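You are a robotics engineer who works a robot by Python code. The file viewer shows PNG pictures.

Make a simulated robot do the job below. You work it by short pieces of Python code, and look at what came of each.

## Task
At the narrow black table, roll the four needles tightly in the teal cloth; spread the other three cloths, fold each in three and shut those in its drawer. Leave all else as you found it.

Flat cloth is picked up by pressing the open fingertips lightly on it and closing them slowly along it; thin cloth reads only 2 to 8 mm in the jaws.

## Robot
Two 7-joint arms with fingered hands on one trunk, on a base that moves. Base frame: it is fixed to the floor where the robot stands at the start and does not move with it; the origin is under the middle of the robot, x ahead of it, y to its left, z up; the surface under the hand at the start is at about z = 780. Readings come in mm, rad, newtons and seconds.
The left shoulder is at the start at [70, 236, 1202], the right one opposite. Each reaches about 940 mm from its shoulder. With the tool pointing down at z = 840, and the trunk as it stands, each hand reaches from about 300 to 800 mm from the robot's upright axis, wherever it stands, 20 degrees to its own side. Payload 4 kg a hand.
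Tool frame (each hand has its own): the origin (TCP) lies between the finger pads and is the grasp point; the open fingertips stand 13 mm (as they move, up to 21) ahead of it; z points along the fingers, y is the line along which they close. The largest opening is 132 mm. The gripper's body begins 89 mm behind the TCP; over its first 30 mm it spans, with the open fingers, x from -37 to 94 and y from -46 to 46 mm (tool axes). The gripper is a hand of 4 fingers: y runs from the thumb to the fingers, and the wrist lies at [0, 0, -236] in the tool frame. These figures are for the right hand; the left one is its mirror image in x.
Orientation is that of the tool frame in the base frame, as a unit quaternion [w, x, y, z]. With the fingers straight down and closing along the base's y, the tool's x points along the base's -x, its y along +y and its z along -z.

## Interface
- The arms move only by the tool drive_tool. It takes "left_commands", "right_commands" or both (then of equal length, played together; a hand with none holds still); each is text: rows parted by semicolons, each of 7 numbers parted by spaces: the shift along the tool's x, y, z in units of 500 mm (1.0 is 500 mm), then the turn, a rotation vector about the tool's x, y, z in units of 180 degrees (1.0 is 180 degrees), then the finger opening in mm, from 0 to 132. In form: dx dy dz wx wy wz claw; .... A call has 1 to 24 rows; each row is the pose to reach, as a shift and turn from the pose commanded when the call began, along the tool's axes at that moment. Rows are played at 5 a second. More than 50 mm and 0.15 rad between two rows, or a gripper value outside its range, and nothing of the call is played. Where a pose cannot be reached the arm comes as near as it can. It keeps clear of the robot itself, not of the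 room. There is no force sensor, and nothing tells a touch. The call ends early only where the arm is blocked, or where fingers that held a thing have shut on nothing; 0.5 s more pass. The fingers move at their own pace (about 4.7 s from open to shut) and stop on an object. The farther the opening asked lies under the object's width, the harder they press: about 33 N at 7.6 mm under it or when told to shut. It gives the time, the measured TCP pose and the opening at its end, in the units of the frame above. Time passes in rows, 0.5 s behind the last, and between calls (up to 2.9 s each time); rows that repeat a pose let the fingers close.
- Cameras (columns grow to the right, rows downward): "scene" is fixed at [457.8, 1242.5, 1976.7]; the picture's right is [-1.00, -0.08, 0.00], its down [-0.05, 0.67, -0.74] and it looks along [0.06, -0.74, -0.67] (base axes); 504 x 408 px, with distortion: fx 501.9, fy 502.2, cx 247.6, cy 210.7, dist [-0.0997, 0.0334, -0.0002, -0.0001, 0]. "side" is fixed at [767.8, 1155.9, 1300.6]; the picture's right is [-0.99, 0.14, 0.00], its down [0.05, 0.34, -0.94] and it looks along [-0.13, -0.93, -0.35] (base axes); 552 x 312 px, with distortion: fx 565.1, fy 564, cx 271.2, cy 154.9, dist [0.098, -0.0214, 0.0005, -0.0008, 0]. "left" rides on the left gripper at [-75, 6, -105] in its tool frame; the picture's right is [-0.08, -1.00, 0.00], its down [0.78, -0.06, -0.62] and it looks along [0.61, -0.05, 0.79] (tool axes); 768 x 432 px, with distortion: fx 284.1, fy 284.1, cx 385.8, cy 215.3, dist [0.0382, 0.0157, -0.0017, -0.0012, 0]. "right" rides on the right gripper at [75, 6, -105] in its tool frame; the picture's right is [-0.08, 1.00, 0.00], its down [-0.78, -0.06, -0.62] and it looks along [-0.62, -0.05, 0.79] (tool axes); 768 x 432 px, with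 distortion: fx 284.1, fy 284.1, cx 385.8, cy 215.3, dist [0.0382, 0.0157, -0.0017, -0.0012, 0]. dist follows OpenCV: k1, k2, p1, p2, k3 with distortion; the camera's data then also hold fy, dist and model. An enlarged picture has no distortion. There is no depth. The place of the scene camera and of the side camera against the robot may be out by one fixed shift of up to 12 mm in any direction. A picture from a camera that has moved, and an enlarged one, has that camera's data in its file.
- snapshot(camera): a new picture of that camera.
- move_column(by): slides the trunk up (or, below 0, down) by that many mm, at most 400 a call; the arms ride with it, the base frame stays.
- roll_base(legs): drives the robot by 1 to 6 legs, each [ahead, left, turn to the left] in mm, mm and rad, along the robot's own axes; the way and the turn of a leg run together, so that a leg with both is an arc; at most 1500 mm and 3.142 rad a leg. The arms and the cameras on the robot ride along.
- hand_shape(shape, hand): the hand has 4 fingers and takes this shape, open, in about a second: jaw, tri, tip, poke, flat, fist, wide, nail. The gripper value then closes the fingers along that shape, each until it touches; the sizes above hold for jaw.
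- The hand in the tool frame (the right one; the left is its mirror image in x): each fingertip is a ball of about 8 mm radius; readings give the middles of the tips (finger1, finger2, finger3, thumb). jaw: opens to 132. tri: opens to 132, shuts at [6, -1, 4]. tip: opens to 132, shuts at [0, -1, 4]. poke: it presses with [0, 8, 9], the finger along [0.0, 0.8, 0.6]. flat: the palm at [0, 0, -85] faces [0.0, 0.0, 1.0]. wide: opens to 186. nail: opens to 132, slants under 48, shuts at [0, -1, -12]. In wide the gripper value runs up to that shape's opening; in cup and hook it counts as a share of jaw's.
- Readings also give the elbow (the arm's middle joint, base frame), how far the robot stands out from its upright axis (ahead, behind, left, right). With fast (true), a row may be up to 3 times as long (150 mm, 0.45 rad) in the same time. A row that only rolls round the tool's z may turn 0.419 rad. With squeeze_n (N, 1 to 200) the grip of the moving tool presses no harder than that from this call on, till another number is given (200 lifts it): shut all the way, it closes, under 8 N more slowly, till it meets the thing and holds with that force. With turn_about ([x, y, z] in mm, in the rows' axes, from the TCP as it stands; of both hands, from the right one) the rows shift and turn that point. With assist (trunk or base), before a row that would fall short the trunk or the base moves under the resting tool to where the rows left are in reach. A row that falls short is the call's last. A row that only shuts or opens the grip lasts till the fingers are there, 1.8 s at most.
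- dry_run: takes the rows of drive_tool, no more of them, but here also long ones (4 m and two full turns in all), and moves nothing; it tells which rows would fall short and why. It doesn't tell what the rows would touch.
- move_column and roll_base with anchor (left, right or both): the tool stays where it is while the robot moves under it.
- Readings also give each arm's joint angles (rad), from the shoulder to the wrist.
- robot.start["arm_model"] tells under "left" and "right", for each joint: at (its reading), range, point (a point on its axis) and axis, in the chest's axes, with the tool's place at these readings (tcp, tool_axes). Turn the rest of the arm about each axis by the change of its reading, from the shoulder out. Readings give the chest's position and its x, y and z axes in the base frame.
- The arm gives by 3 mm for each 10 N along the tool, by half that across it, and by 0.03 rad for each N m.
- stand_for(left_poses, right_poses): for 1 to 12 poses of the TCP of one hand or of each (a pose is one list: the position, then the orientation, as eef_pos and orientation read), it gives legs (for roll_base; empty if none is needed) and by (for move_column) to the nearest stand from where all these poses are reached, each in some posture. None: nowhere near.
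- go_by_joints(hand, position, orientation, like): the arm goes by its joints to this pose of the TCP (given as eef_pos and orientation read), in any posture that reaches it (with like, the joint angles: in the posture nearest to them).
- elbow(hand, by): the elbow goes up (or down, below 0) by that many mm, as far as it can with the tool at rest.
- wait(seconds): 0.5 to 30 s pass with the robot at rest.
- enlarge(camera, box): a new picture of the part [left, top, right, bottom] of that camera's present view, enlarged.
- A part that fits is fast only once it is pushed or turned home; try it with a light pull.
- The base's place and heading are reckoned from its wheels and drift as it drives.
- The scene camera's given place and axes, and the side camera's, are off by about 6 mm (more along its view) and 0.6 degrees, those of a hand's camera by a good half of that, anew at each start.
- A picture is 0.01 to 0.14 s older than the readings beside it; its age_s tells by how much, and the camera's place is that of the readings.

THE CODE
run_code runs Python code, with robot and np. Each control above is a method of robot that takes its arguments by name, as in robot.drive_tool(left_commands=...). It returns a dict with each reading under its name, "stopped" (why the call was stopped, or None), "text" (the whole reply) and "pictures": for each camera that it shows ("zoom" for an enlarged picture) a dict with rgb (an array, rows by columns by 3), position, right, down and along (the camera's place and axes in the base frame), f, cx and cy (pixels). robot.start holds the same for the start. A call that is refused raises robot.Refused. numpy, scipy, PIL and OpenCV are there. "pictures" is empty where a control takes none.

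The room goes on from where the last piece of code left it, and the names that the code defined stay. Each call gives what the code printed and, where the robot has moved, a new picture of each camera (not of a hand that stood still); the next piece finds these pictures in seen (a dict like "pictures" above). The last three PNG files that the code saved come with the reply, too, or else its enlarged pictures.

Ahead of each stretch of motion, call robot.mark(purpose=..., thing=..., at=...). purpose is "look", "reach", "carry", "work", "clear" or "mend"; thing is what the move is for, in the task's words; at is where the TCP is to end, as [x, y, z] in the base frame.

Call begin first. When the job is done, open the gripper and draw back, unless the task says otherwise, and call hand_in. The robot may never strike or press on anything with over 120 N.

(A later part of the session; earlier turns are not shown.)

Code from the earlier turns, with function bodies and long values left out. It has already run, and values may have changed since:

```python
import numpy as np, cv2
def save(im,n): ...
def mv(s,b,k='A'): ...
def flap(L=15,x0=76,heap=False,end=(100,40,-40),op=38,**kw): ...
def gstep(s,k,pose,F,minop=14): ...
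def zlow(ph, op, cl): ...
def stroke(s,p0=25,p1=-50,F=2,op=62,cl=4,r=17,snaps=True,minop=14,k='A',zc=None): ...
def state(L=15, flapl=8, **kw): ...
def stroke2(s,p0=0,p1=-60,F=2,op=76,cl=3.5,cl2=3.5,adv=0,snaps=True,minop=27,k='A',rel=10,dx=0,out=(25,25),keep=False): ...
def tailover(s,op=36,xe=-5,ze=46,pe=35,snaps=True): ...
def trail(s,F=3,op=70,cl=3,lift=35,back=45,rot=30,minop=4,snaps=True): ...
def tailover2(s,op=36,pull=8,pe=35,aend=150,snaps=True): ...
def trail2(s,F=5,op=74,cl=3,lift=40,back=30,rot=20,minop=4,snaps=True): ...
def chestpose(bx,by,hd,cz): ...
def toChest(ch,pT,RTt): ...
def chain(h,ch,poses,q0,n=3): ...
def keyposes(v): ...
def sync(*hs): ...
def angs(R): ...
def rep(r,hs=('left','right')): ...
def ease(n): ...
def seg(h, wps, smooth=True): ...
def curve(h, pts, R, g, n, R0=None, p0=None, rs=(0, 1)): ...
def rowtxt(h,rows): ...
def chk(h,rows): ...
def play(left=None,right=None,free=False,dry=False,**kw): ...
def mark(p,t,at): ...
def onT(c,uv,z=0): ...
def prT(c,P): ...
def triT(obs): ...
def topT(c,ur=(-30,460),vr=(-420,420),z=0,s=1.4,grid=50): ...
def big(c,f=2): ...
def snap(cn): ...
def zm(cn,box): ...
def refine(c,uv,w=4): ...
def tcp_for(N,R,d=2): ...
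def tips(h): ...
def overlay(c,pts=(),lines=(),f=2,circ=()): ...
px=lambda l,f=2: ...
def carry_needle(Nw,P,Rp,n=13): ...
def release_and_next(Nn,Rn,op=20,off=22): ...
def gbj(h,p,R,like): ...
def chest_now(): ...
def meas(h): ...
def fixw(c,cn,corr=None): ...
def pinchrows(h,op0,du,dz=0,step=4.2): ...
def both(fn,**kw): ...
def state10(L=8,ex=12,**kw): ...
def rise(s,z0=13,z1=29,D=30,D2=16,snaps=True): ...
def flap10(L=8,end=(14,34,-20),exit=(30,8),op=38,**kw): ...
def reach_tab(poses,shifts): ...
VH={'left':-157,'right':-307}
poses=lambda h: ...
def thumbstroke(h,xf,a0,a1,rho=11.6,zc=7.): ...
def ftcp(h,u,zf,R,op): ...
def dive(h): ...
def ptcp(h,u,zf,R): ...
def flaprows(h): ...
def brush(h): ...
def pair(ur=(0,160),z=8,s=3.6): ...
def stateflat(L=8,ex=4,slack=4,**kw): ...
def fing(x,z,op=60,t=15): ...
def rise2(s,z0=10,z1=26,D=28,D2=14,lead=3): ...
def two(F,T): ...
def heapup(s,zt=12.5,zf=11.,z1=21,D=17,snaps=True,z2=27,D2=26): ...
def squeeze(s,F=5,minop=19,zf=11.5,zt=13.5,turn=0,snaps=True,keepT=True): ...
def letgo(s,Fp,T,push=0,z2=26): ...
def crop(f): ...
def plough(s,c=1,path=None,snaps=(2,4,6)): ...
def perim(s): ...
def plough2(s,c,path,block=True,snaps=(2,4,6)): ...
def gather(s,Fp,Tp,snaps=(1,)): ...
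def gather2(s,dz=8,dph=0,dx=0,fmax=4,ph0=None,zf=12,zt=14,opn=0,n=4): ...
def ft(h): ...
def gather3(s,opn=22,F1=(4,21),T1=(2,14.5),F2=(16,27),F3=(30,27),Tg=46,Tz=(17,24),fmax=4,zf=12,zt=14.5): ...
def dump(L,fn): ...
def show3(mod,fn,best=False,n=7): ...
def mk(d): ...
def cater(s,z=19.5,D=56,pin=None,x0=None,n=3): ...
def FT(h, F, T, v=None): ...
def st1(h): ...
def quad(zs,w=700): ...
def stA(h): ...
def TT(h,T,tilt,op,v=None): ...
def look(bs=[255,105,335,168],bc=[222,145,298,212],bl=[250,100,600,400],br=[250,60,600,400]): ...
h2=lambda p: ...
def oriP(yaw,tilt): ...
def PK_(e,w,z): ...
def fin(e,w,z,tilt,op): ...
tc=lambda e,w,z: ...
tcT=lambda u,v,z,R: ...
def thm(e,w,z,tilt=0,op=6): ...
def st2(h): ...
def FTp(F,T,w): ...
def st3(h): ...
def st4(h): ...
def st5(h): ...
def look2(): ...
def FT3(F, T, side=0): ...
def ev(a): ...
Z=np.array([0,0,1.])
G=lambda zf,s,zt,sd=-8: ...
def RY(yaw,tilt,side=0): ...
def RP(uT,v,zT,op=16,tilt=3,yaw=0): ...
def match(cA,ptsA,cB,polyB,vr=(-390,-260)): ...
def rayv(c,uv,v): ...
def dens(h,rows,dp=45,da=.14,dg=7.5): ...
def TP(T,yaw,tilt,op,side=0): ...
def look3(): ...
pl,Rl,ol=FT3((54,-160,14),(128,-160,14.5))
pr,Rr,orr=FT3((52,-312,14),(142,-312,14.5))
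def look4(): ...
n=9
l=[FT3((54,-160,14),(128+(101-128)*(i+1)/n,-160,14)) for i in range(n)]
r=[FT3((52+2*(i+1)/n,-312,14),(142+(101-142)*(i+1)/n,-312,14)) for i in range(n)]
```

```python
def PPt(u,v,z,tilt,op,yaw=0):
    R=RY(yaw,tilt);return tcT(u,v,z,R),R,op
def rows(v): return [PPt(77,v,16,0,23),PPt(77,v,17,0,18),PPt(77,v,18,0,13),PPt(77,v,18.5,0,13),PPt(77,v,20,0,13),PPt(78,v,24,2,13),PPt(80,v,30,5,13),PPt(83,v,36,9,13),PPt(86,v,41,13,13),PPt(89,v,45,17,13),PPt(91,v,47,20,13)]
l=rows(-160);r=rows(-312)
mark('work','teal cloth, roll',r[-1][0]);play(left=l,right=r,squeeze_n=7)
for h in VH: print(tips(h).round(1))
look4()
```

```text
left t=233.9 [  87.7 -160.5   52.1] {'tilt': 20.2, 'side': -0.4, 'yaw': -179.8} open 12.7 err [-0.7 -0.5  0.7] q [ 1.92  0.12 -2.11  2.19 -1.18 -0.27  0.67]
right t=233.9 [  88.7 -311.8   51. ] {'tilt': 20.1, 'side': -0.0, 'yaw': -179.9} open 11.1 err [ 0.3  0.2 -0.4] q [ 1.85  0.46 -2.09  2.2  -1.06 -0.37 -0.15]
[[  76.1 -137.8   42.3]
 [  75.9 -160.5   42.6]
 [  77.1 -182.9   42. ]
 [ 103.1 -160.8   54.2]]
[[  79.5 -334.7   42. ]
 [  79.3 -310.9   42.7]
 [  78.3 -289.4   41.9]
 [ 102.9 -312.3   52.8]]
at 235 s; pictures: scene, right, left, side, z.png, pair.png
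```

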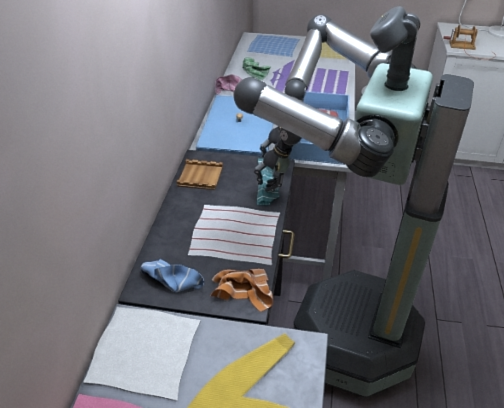

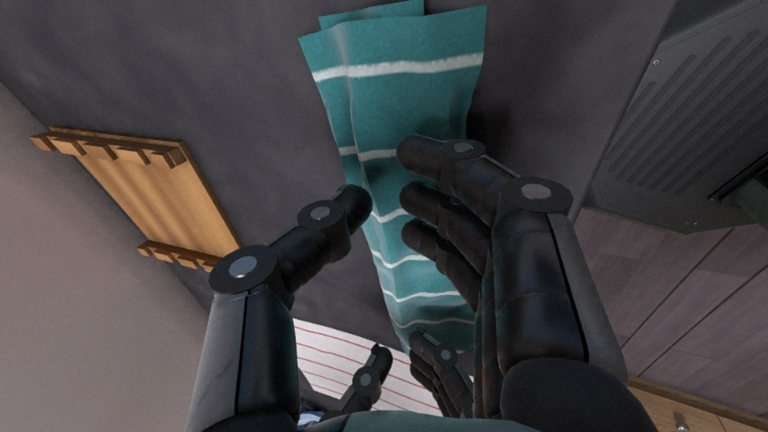

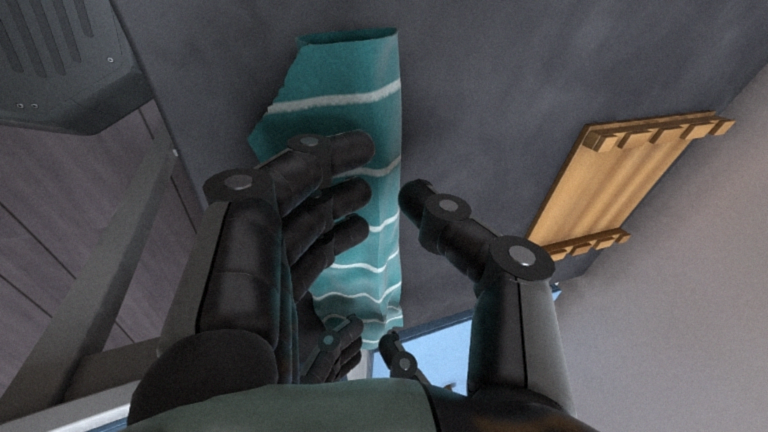

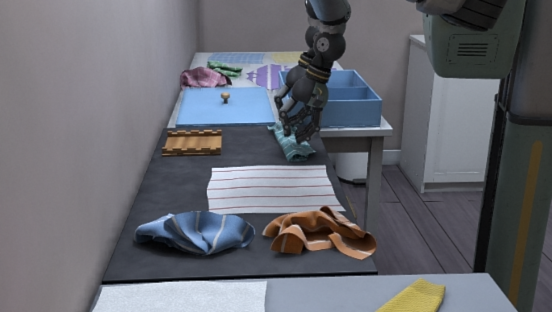

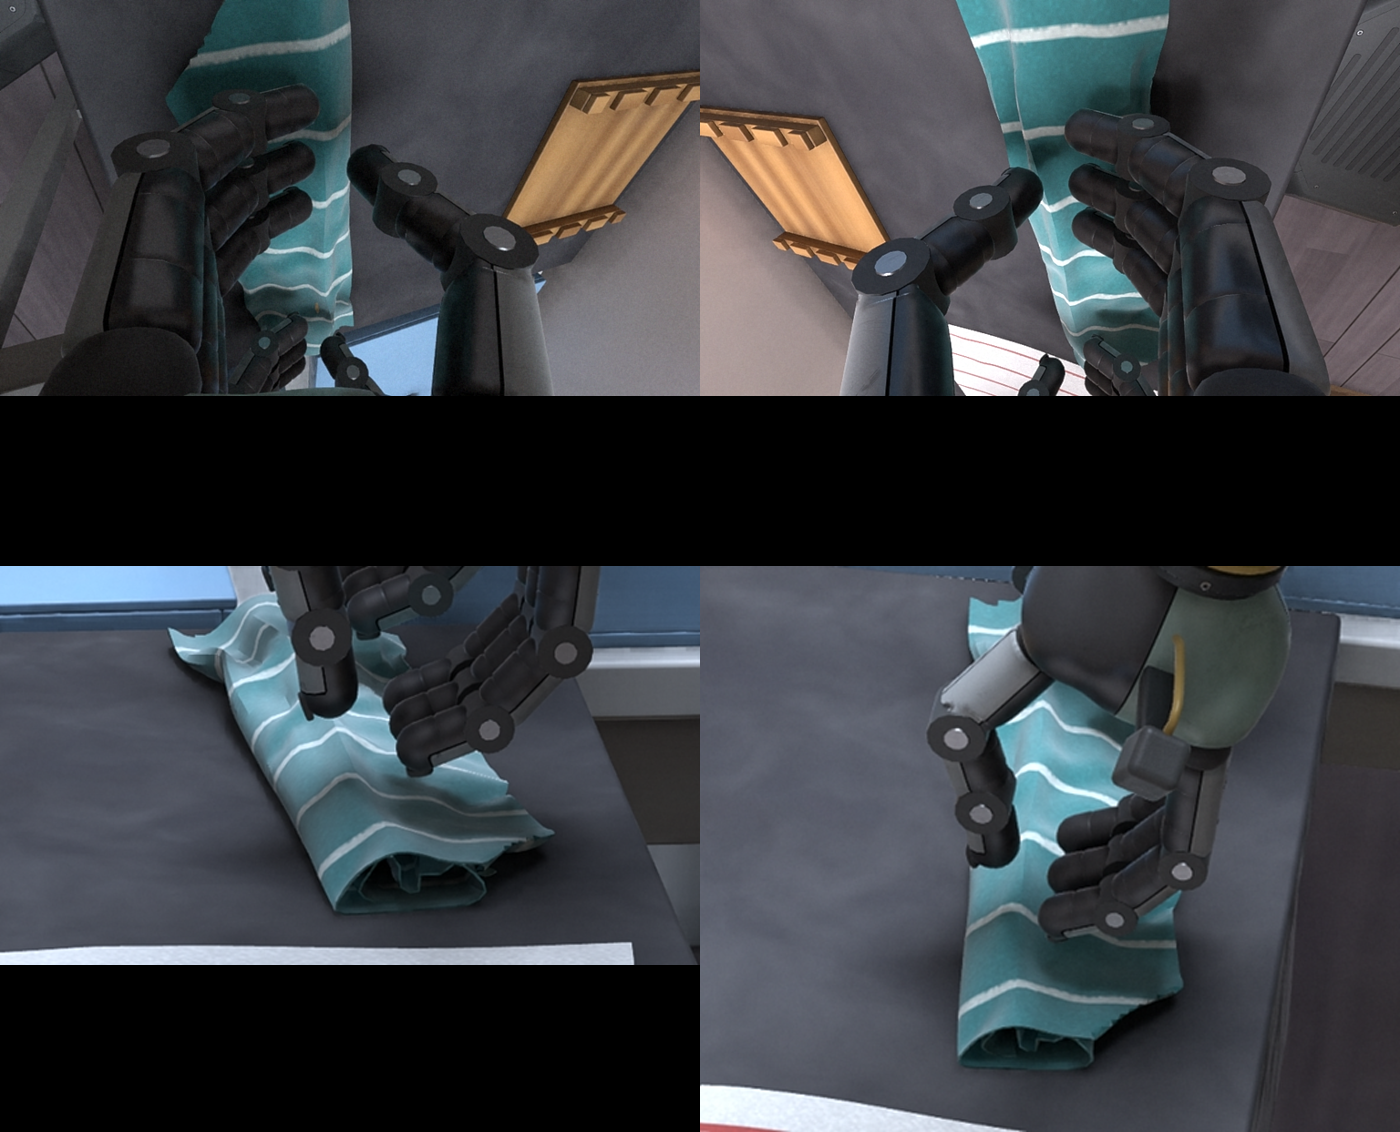

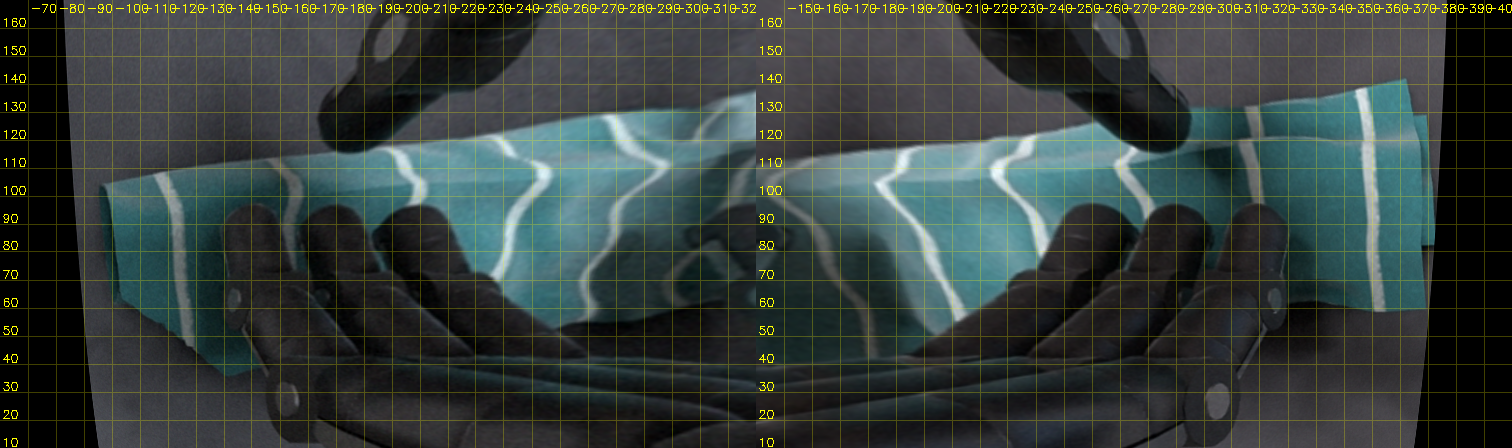

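```python
zs=zm('side',[268,120,318,166]);zc=zm('scene',[246,178,288,212]);zl=zm('left',[220,20,420,180]);zr=zm('right',[280,0,500,170])
save(big(zs,2),'a.png');save(big(zc,2),'b.png');save(quad([zl,zr],768),'c.png')
```

```text
at 235 s; pictures: a.png, b.png, c.png
```

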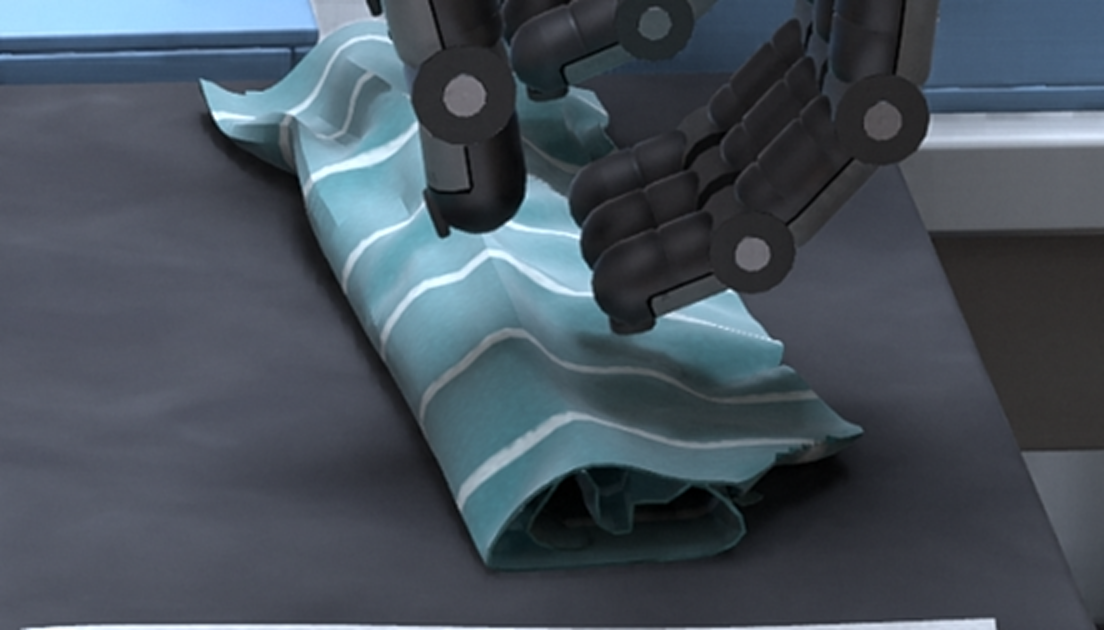

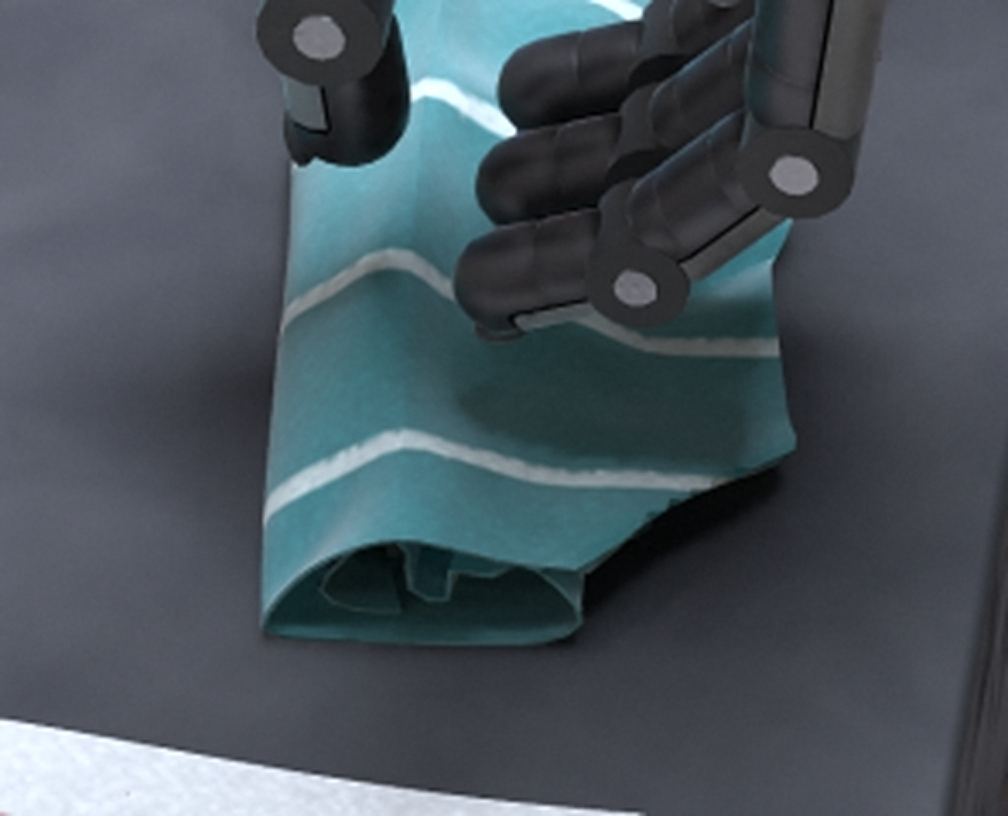

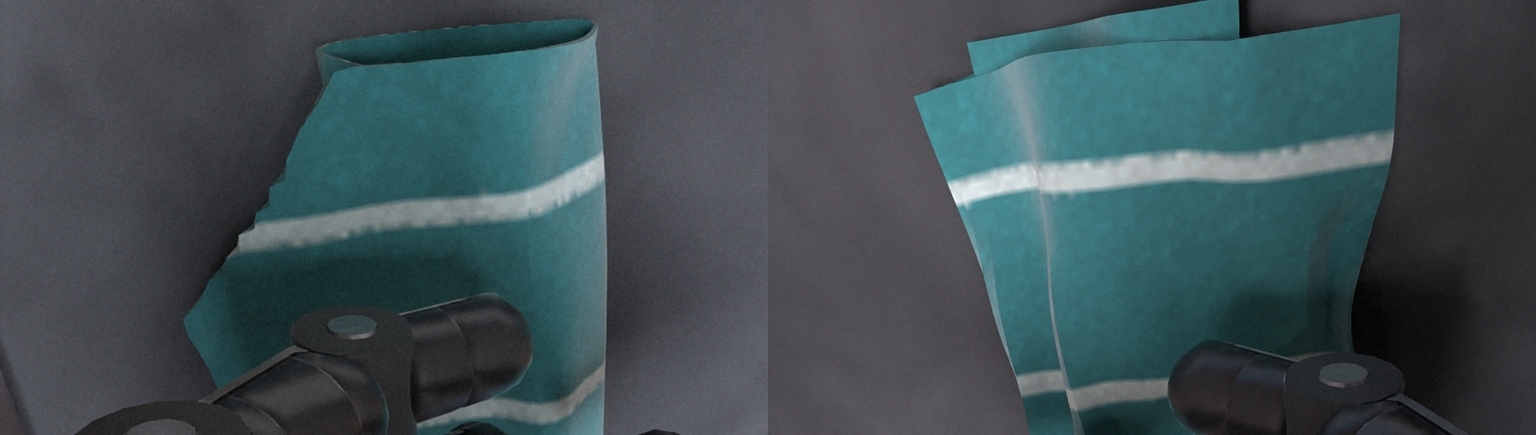

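```python
def FP(F,yaw,tilt,op,side=0):
    R=RY(yaw,tilt,side);return np.array(F,float)-R@np.array([0,8+op/2,5.]),R,op
e=ev(7)
def rows(F):
    F=np.array(F+(0,),float)
    a=[FP(F+e*14+Z*42,2,20,55),FP(F+e*8+Z*38,4,21,55),FP(F+e*3+Z*30,6,22,55),FP(F+Z*21,7,22,55),FP(F+Z*14,7,22,55),FP(F+Z*10.8,7,22,55),FP(F+Z*10.3,7,22,55)]
    return a+[FP(F-e*s+Z*10.3,7,22,55) for s in(3,8,14,20,25,28)]
l=rows((55,-170));r=rows((72,-308))
# the opening follows at the fingers' own pace
l=[(p+R@np.array([0,(g-g2)/2,0]),R,g2) for (p,R,g),g2 in zip(l,[19,25,31,37,43,49]+[55]*7)]
r=[(p+R@np.array([0,(g-g2)/2,0]),R,g2) for (p,R,g),g2 in zip(r,[19,25,31,37,43,49]+[55]*7)]
d=play(left=l,right=r,dry=True)
if 'every row is in reach' in d['text']:
    mark('work','teal cloth, roll',r[-1][0]);play(left=l,right=r,squeeze_n=7)
    for h in VH: print(tips(h).round(1))
    look4()
```

```text
{'left': array([9.2  , 0.039]), 'right': array([13.821,  0.039])} 13
every row is in reach
left fingertips at the last pose, as now bent (base frame): [[474.0, -169.0, 815.0], [475.0, -192.0, 815.0], [475.0, -215.0, 815.0], [502.0, -190.0, 828.0]]
right fingertips at the last pose, as now bent (base frame): [[485.0, -353.0, 816.0], [483.0, -330.0, 817.0], [483.0, -307.0, 817.0], [510.0, -329.0, 830.0]]
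left t=237.6 [  56.6 -169.8   29. ] {'tilt': 21.9, 'side': 2.8, 'yaw': -173.0} open 54.0 err [-1.4 -0.1  0.8] q [ 1.84 -0.04 -2.11  2.15 -1.27 -0.29  0.94]
right t=237.6 [  78.9 -306.6   36.7] {'tilt': 21.7, 'side': 2.6, 'yaw': -173.3} open 54.3 err [3.9 1.1 8.5] q [ 1.81  0.49 -2.12  2.23 -0.99 -0.46 -0.3 ]
[[  23.9 -150.7   11.9]
 [  25.6 -173.1   11.2]
 [  30.7 -196.7   10.7]
 [  92.4 -164.9   39.7]]
[[  50.5 -333.    17.6]
 [  48.2 -309.5   19. ]
 [  47.3 -287.5   19.4]
 [ 113.7 -302.    46.9]]
at 238 s; pictures: scene, right, left, side, z.png, pair.png
```

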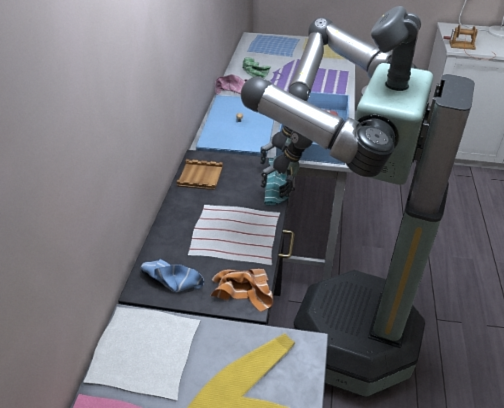

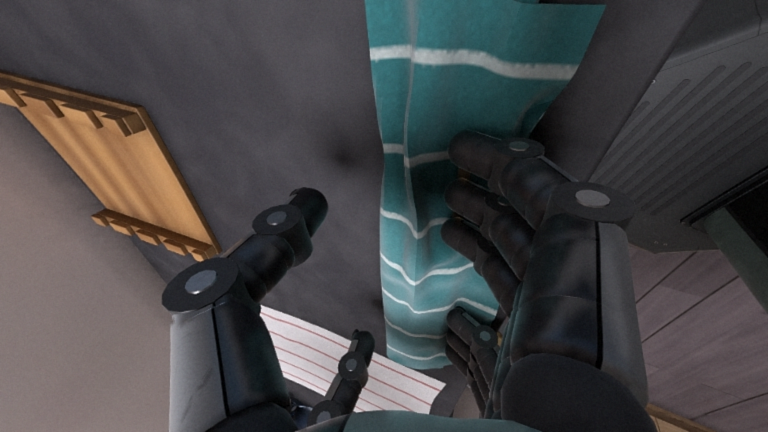

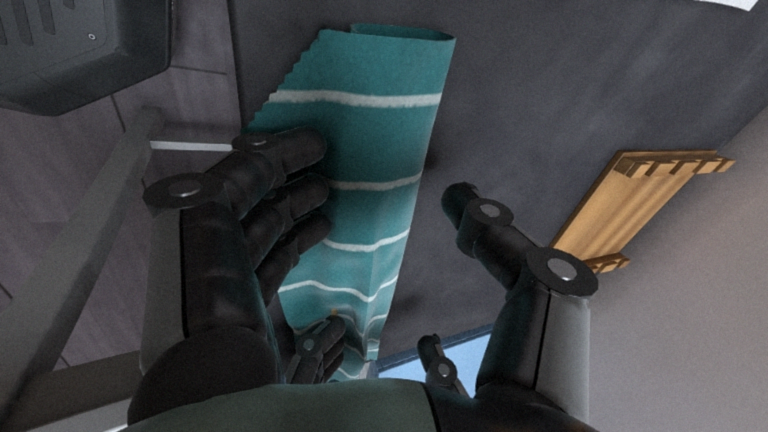

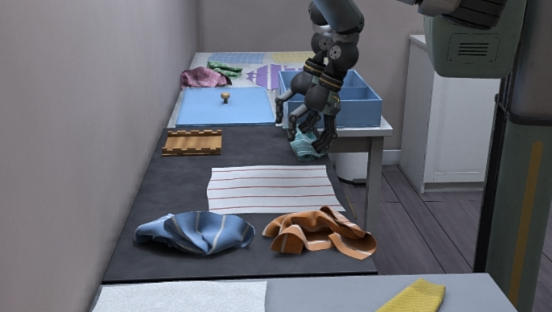

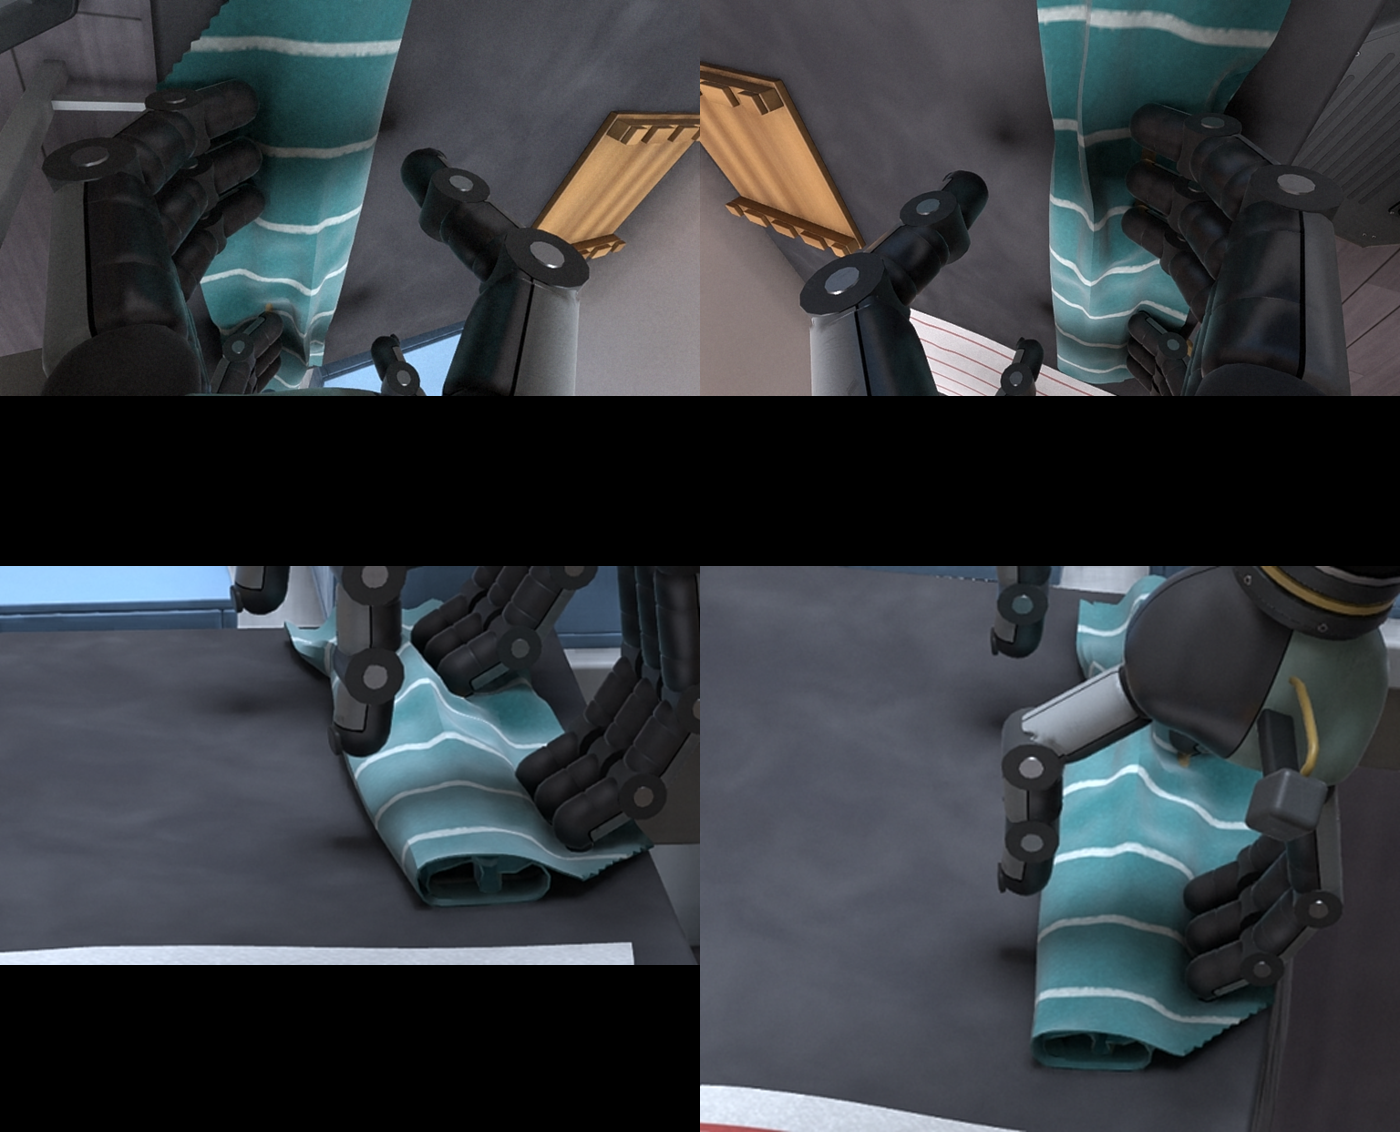

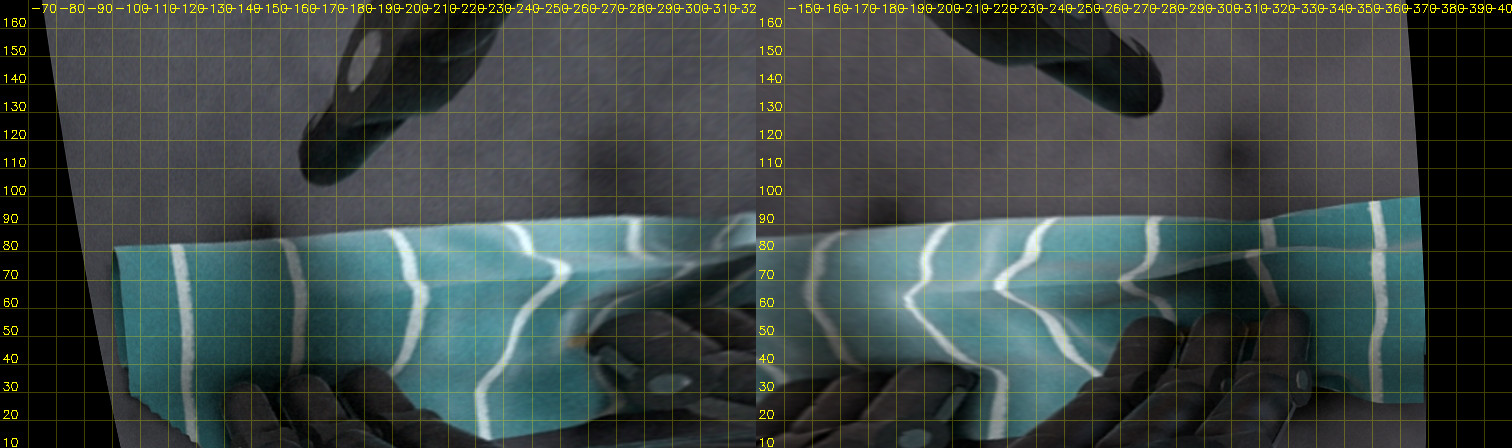

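```python
r=[FP((46,-310,19),7,22,55),FP((45,-310,24),7,21,55),FP((41,-311,27),6,20,55),FP((35,-312,28),5,19,55),FP((31,-312,27),4,18,55)]
mark('mend','teal cloth, roll',r[-1][0]);play(right=r,squeeze_n=7)
print(tips('right').round(1))
zl=zm('left',[270,270,420,385]);zr=zm('right',[360,0,640,230]);zs=zm('side',[282,120,326,152]);zc=zm('scene',[256,165,296,200])
save(quad([zl,zr,zs,zc],768),'z.png')
cl=snap('left');cr=snap('right')
save(np.hstack([topT(cl,(-20,130),(-330,-60),10,2.8,10),topT(cr,(-20,130),(-410,-140),10,2.8,10)]),'pair.png')
```

```text
right t=239.7 [  64.4 -309.    41.9] {'tilt': 18.4, 'side': 1.3, 'yaw': -176.1} open 55.1 err [ 1.3  0.8 -0.8] q [ 1.84  0.48 -2.11  2.25 -1.04 -0.38 -0.2 ]
[[  33.1 -333.6   26.4]
 [  31.4 -310.8   24.2]
 [  30.3 -288.    26. ]
 [ 100.  -306.    50. ]]
at 240 s; pictures: scene, right, side, z.png, pair.png
```

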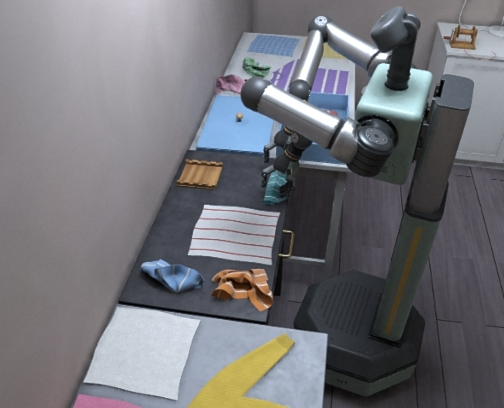

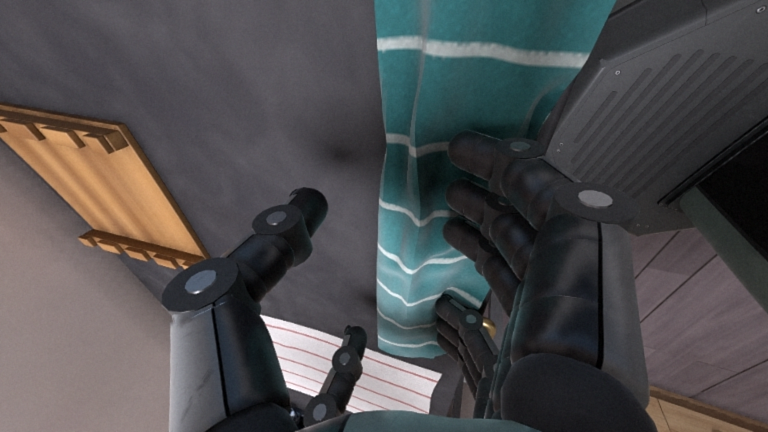

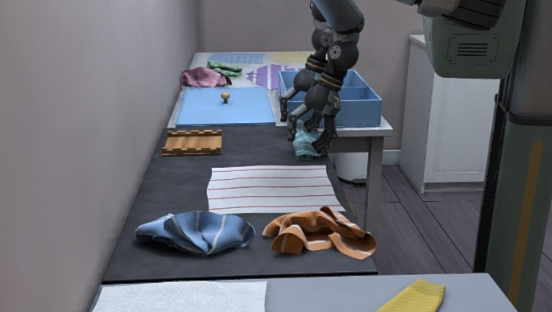

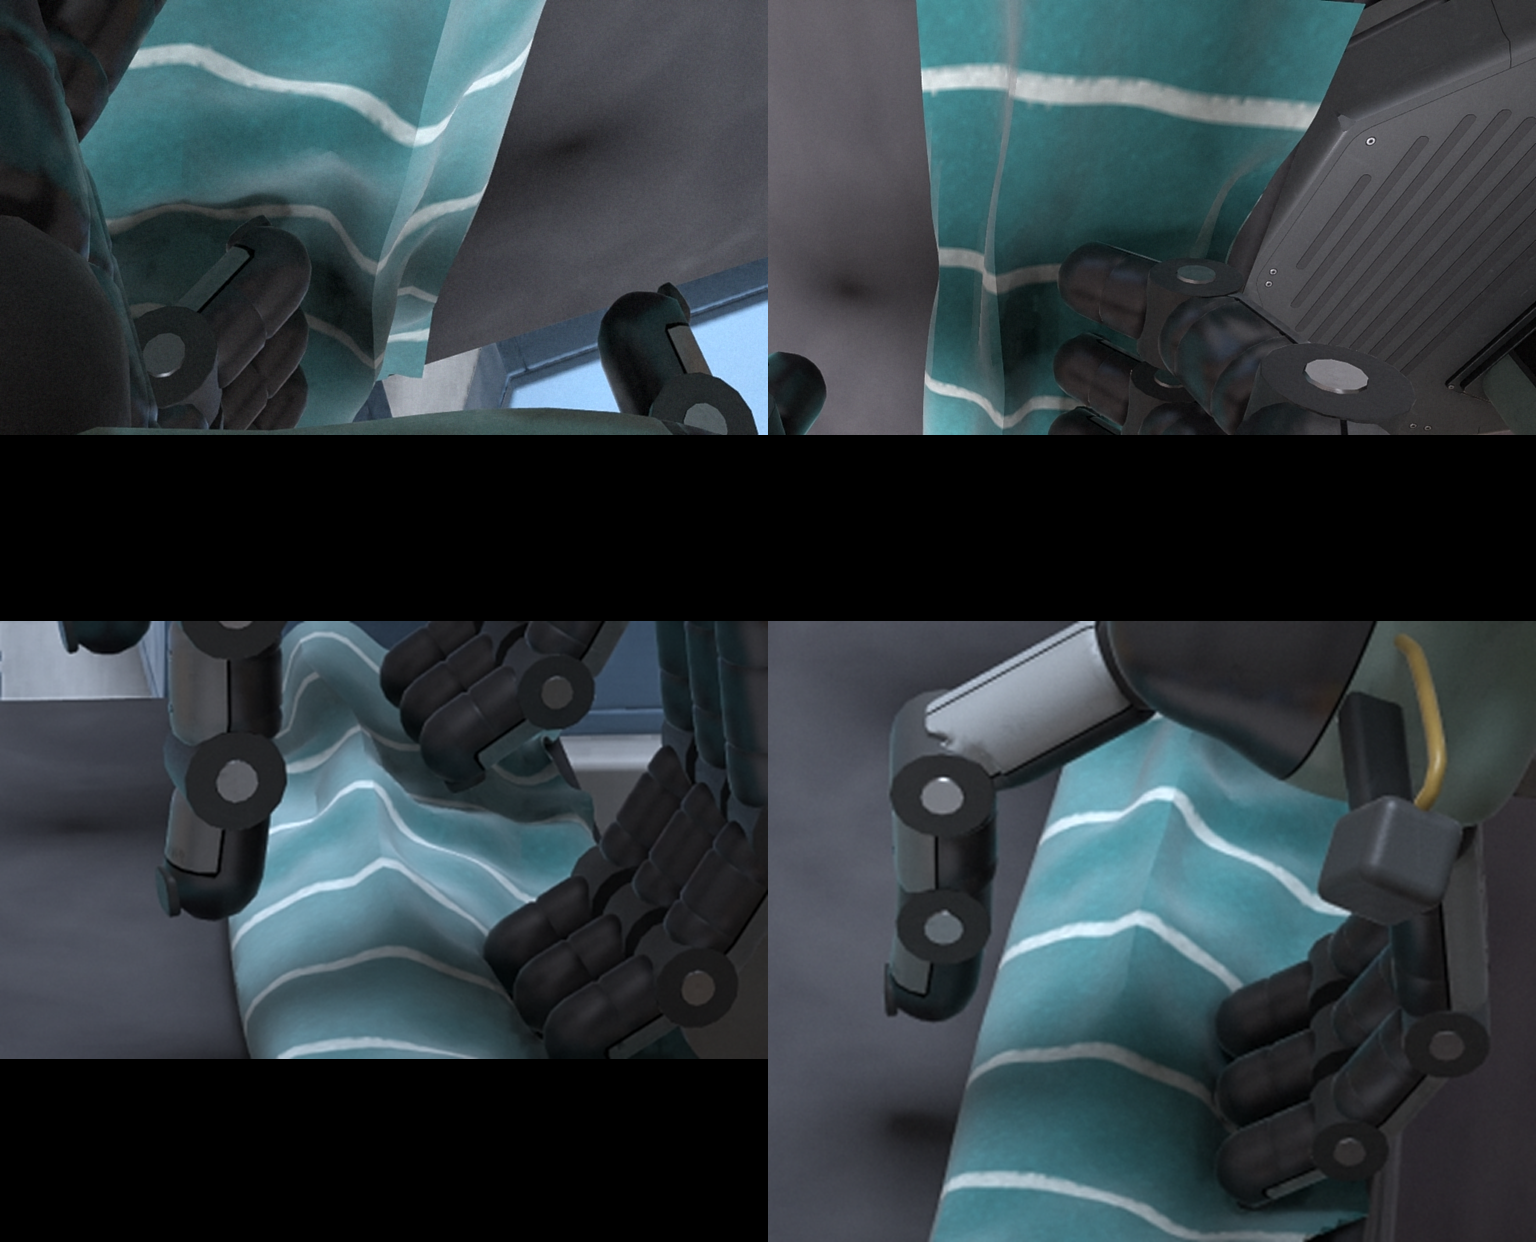

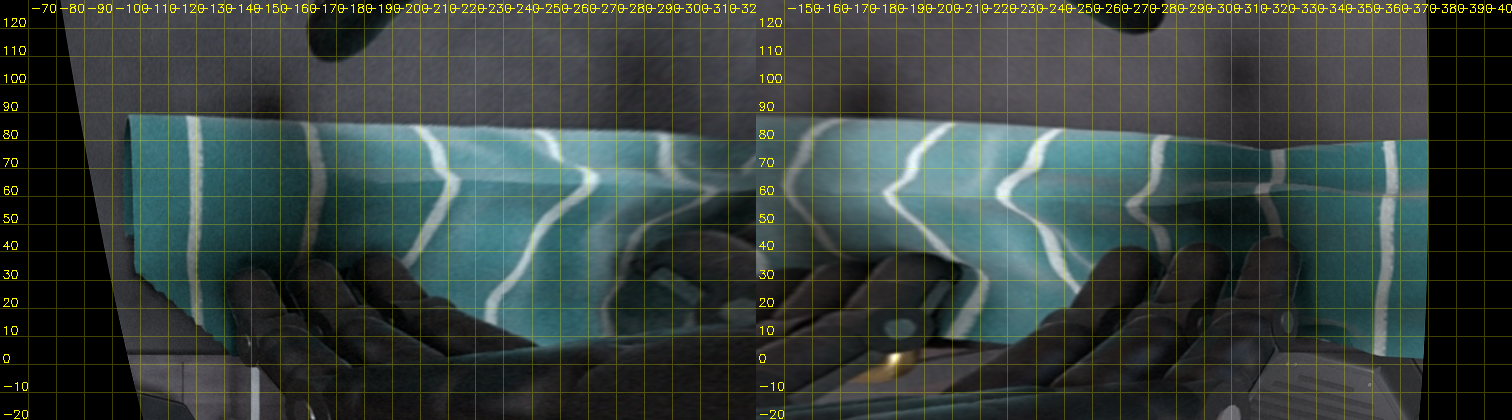

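```python
def F2p(h,F,T,v): return FT3((F[0],v,F[1]),(T[0],v,T[1]))
l=dens('left',[FT3((26,-173,11.5),(95,-167,34)),FT3((26,-173,11.8),(98,-169,27)),FT3((26,-173,12),(100,-171,21)),FT3((26,-173,12.3),(101,-173,16)),FT3((26,-173,12.5),(101,-174,13.5))])
r=dens('right',[FT3((30,-311,33),(100,-308,52)),FT3((21,-311,34),(95,-310,46)),FT3((14,-311,29),(92,-311,36)),FT3((12,-311,20),(92,-312,23)),FT3((12,-311,13),(92,-312,14))])
n=max(len(l),len(r));l=[l[0]]*(n-len(l))+l;r=[r[0]]*(n-len(r))+r
mark('reach','teal cloth, roll',r[-1][0]);play(left=l,right=r,squeeze_n=6)
for h in VH: print(tips(h).round(1))
def look5(u0=-20):
    save(quad([zm('left',[260,20,540,385]),zm('right',[240,0,520,380]),zm('side',[270,118,326,168]),zm('scene',[246,158,298,213])]),'z.png')
    cl=snap('left');cr=snap('right')
    save(np.hstack([topT(cl,(u0,u0+150),(-330,-60),12,2.8,10),topT(cr,(u0,u0+150),(-410,-140),12,2.8,10)]),'pair.png')
look5()
```

```text
left t=241.2 [  62.  -173.8   18.2] {'tilt': 0.0, 'side': -0.3, 'yaw': 179.2} open 56.2 err [-0.5 -0.3  0.7] q [ 1.81  0.22 -2.09  2.   -1.04  0.02  0.38]
right t=241.2 [  51.7 -310.7   18.1] {'tilt': 0.0, 'side': 0.0, 'yaw': 179.3} open 61.0 err [0.7 0.8 0.1] q [ 1.79  0.41 -2.09  2.02 -1.1   0.   -0.23]
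[[  26.  -150.3   13. ]
 [  26.  -172.6   12.8]
 [  25.7 -196.6   13.5]
 [  99.9 -174.3   13.8]]
[[  13.5 -332.8   12.8]
 [  13.8 -310.1   12. ]
 [  12.7 -287.    12.6]
 [  91.6 -310.4   13.8]]
at 241 s; pictures: scene, right, left, side, z.png, pair.png
```

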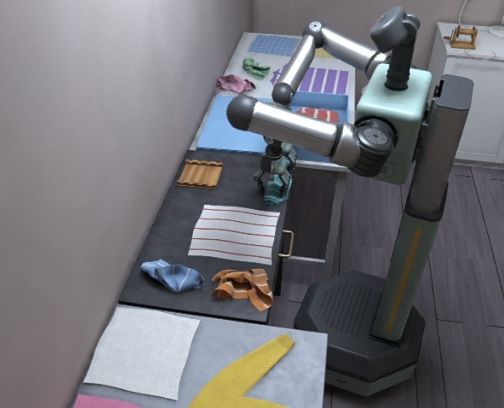

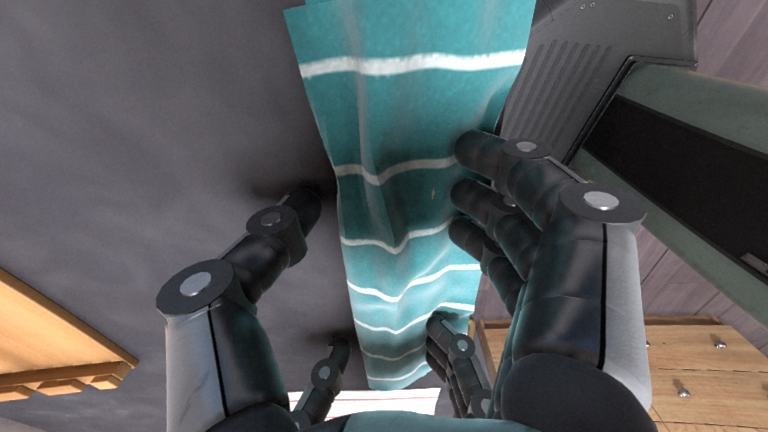

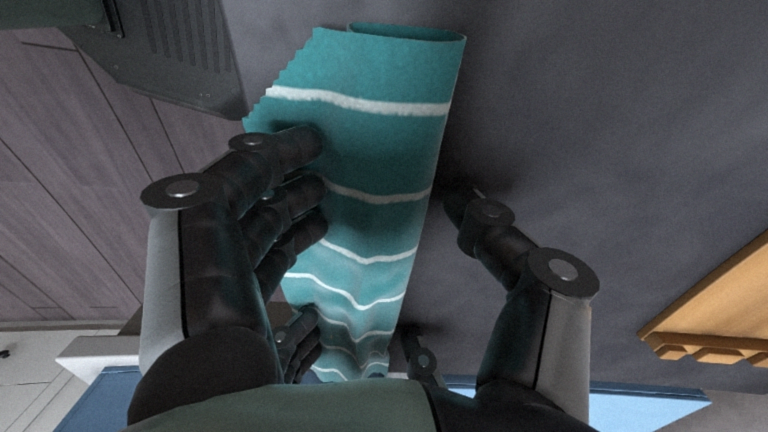

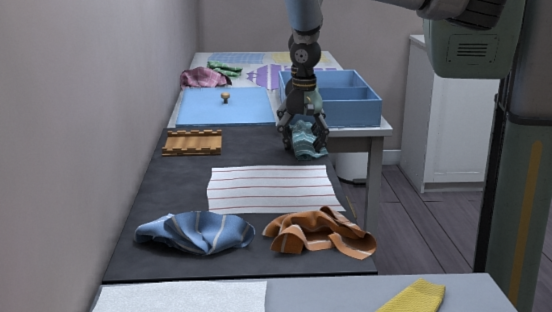

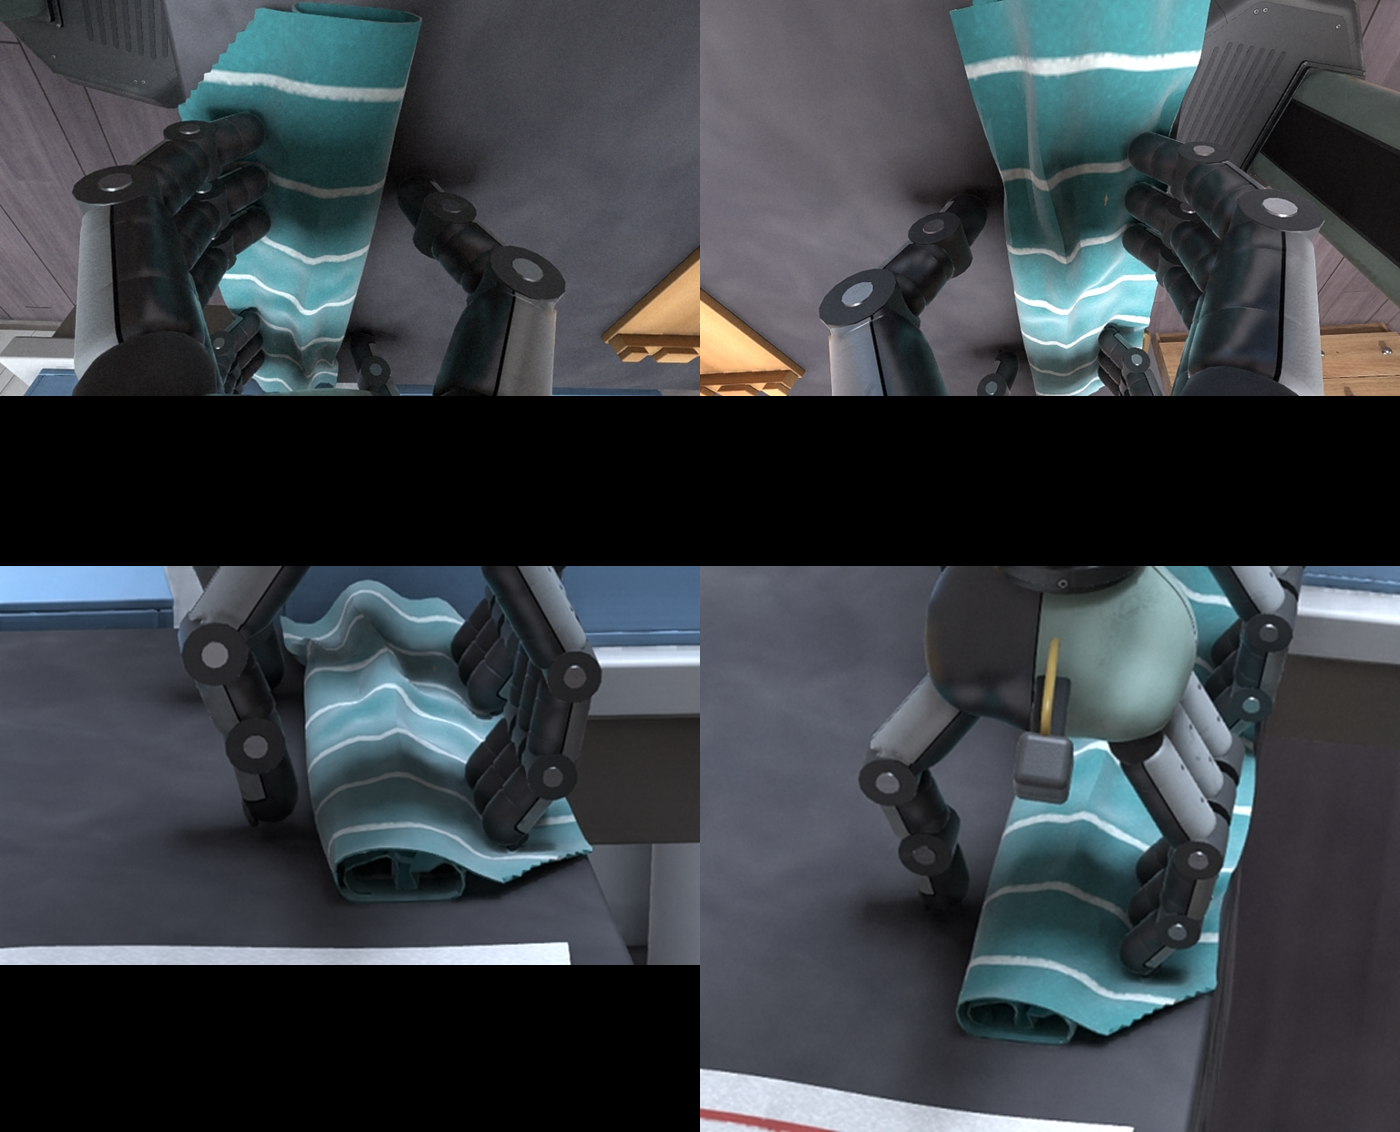

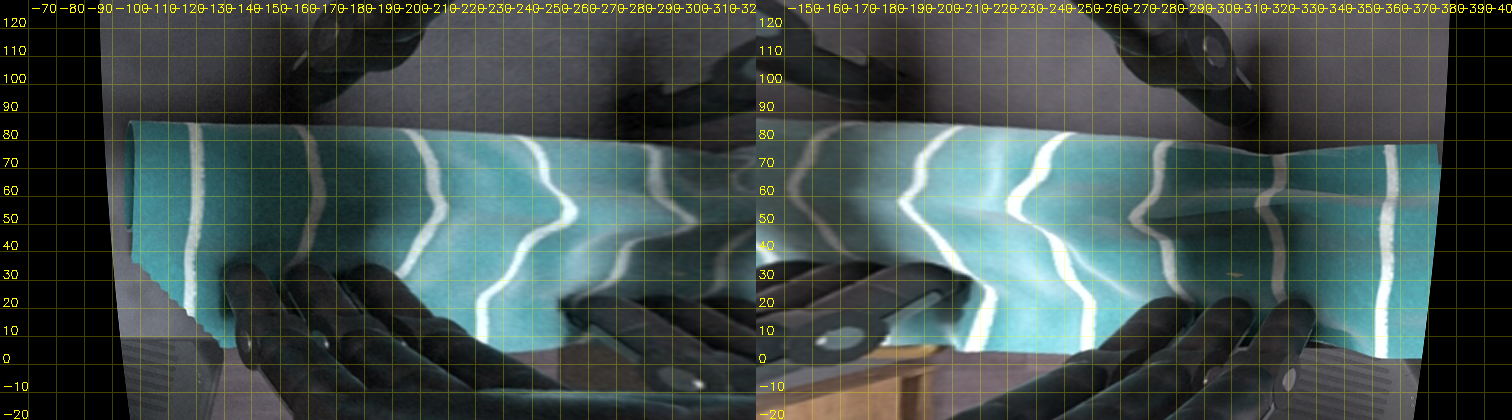

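```python
def closing(v,F0,T0,uc,n=12):
    out=[]
    for i in range(1,n+1):
        s=i/n;D=(T0-F0)+(18.05-(T0-F0))*s;op=D-18
        sf=max(0,(s-.35)/.65);uF=F0+(uc-9-F0)*sf
        z=13+np.clip((36-op)/26,0,1)*5.5
        p,R,g=FT3((uF,v,z),(uF+D,v,z+.8));out.append((p,R,g if i<n else 0.))
    return out
l=closing(-173,26,100,50);r=closing(-311,13.5,92,45)
for rows_ in(l,r):
    p,R,g=rows_[-1];rows_+=[(p,R,0.),(p,R,0.),(p+Z*3,R,0.),(p+np.array([2,0,8.]),R,0.),(p+np.array([5,0,13.]),R,0.)]
print(chk('left',l),chk('right',r))
mark('work','teal cloth, roll',r[-1][0]);play(left=l,right=r,squeeze_n=6)
for h in VH: print(tips(h).round(1))
look5()
```

```text
[5.831 0.014] [5.831 0.013]
left t=245.0 [  54.  -173.4   36.8] {'tilt': -0.5, 'side': -0.3, 'yaw': -179.8} open 9.5 err [-0.1 -0.4  0.4] q [ 1.84  0.23 -2.06  2.04 -1.07  0.05  0.43]
right t=245.0 [  50.3 -310.1   35.9] {'tilt': -0.6, 'side': 0.1, 'yaw': 179.7} open 7.6 err [ 1.2  0.9 -0.5] q [ 1.84  0.41 -2.08  2.04 -1.11  0.05 -0.22]
[[  42.4 -151.1   32.5]
 [  42.5 -173.5   32.6]
 [  42.9 -197.    31.9]
 [  63.3 -173.7   35.8]]
[[  37.8 -331.9   31.4]
 [  38.3 -311.1   30.9]
 [  39.3 -287.6   31.5]
 [  61.9 -309.5   32.1]]
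at 245 s; pictures: scene, right, left, side, z.png, pair.png
```

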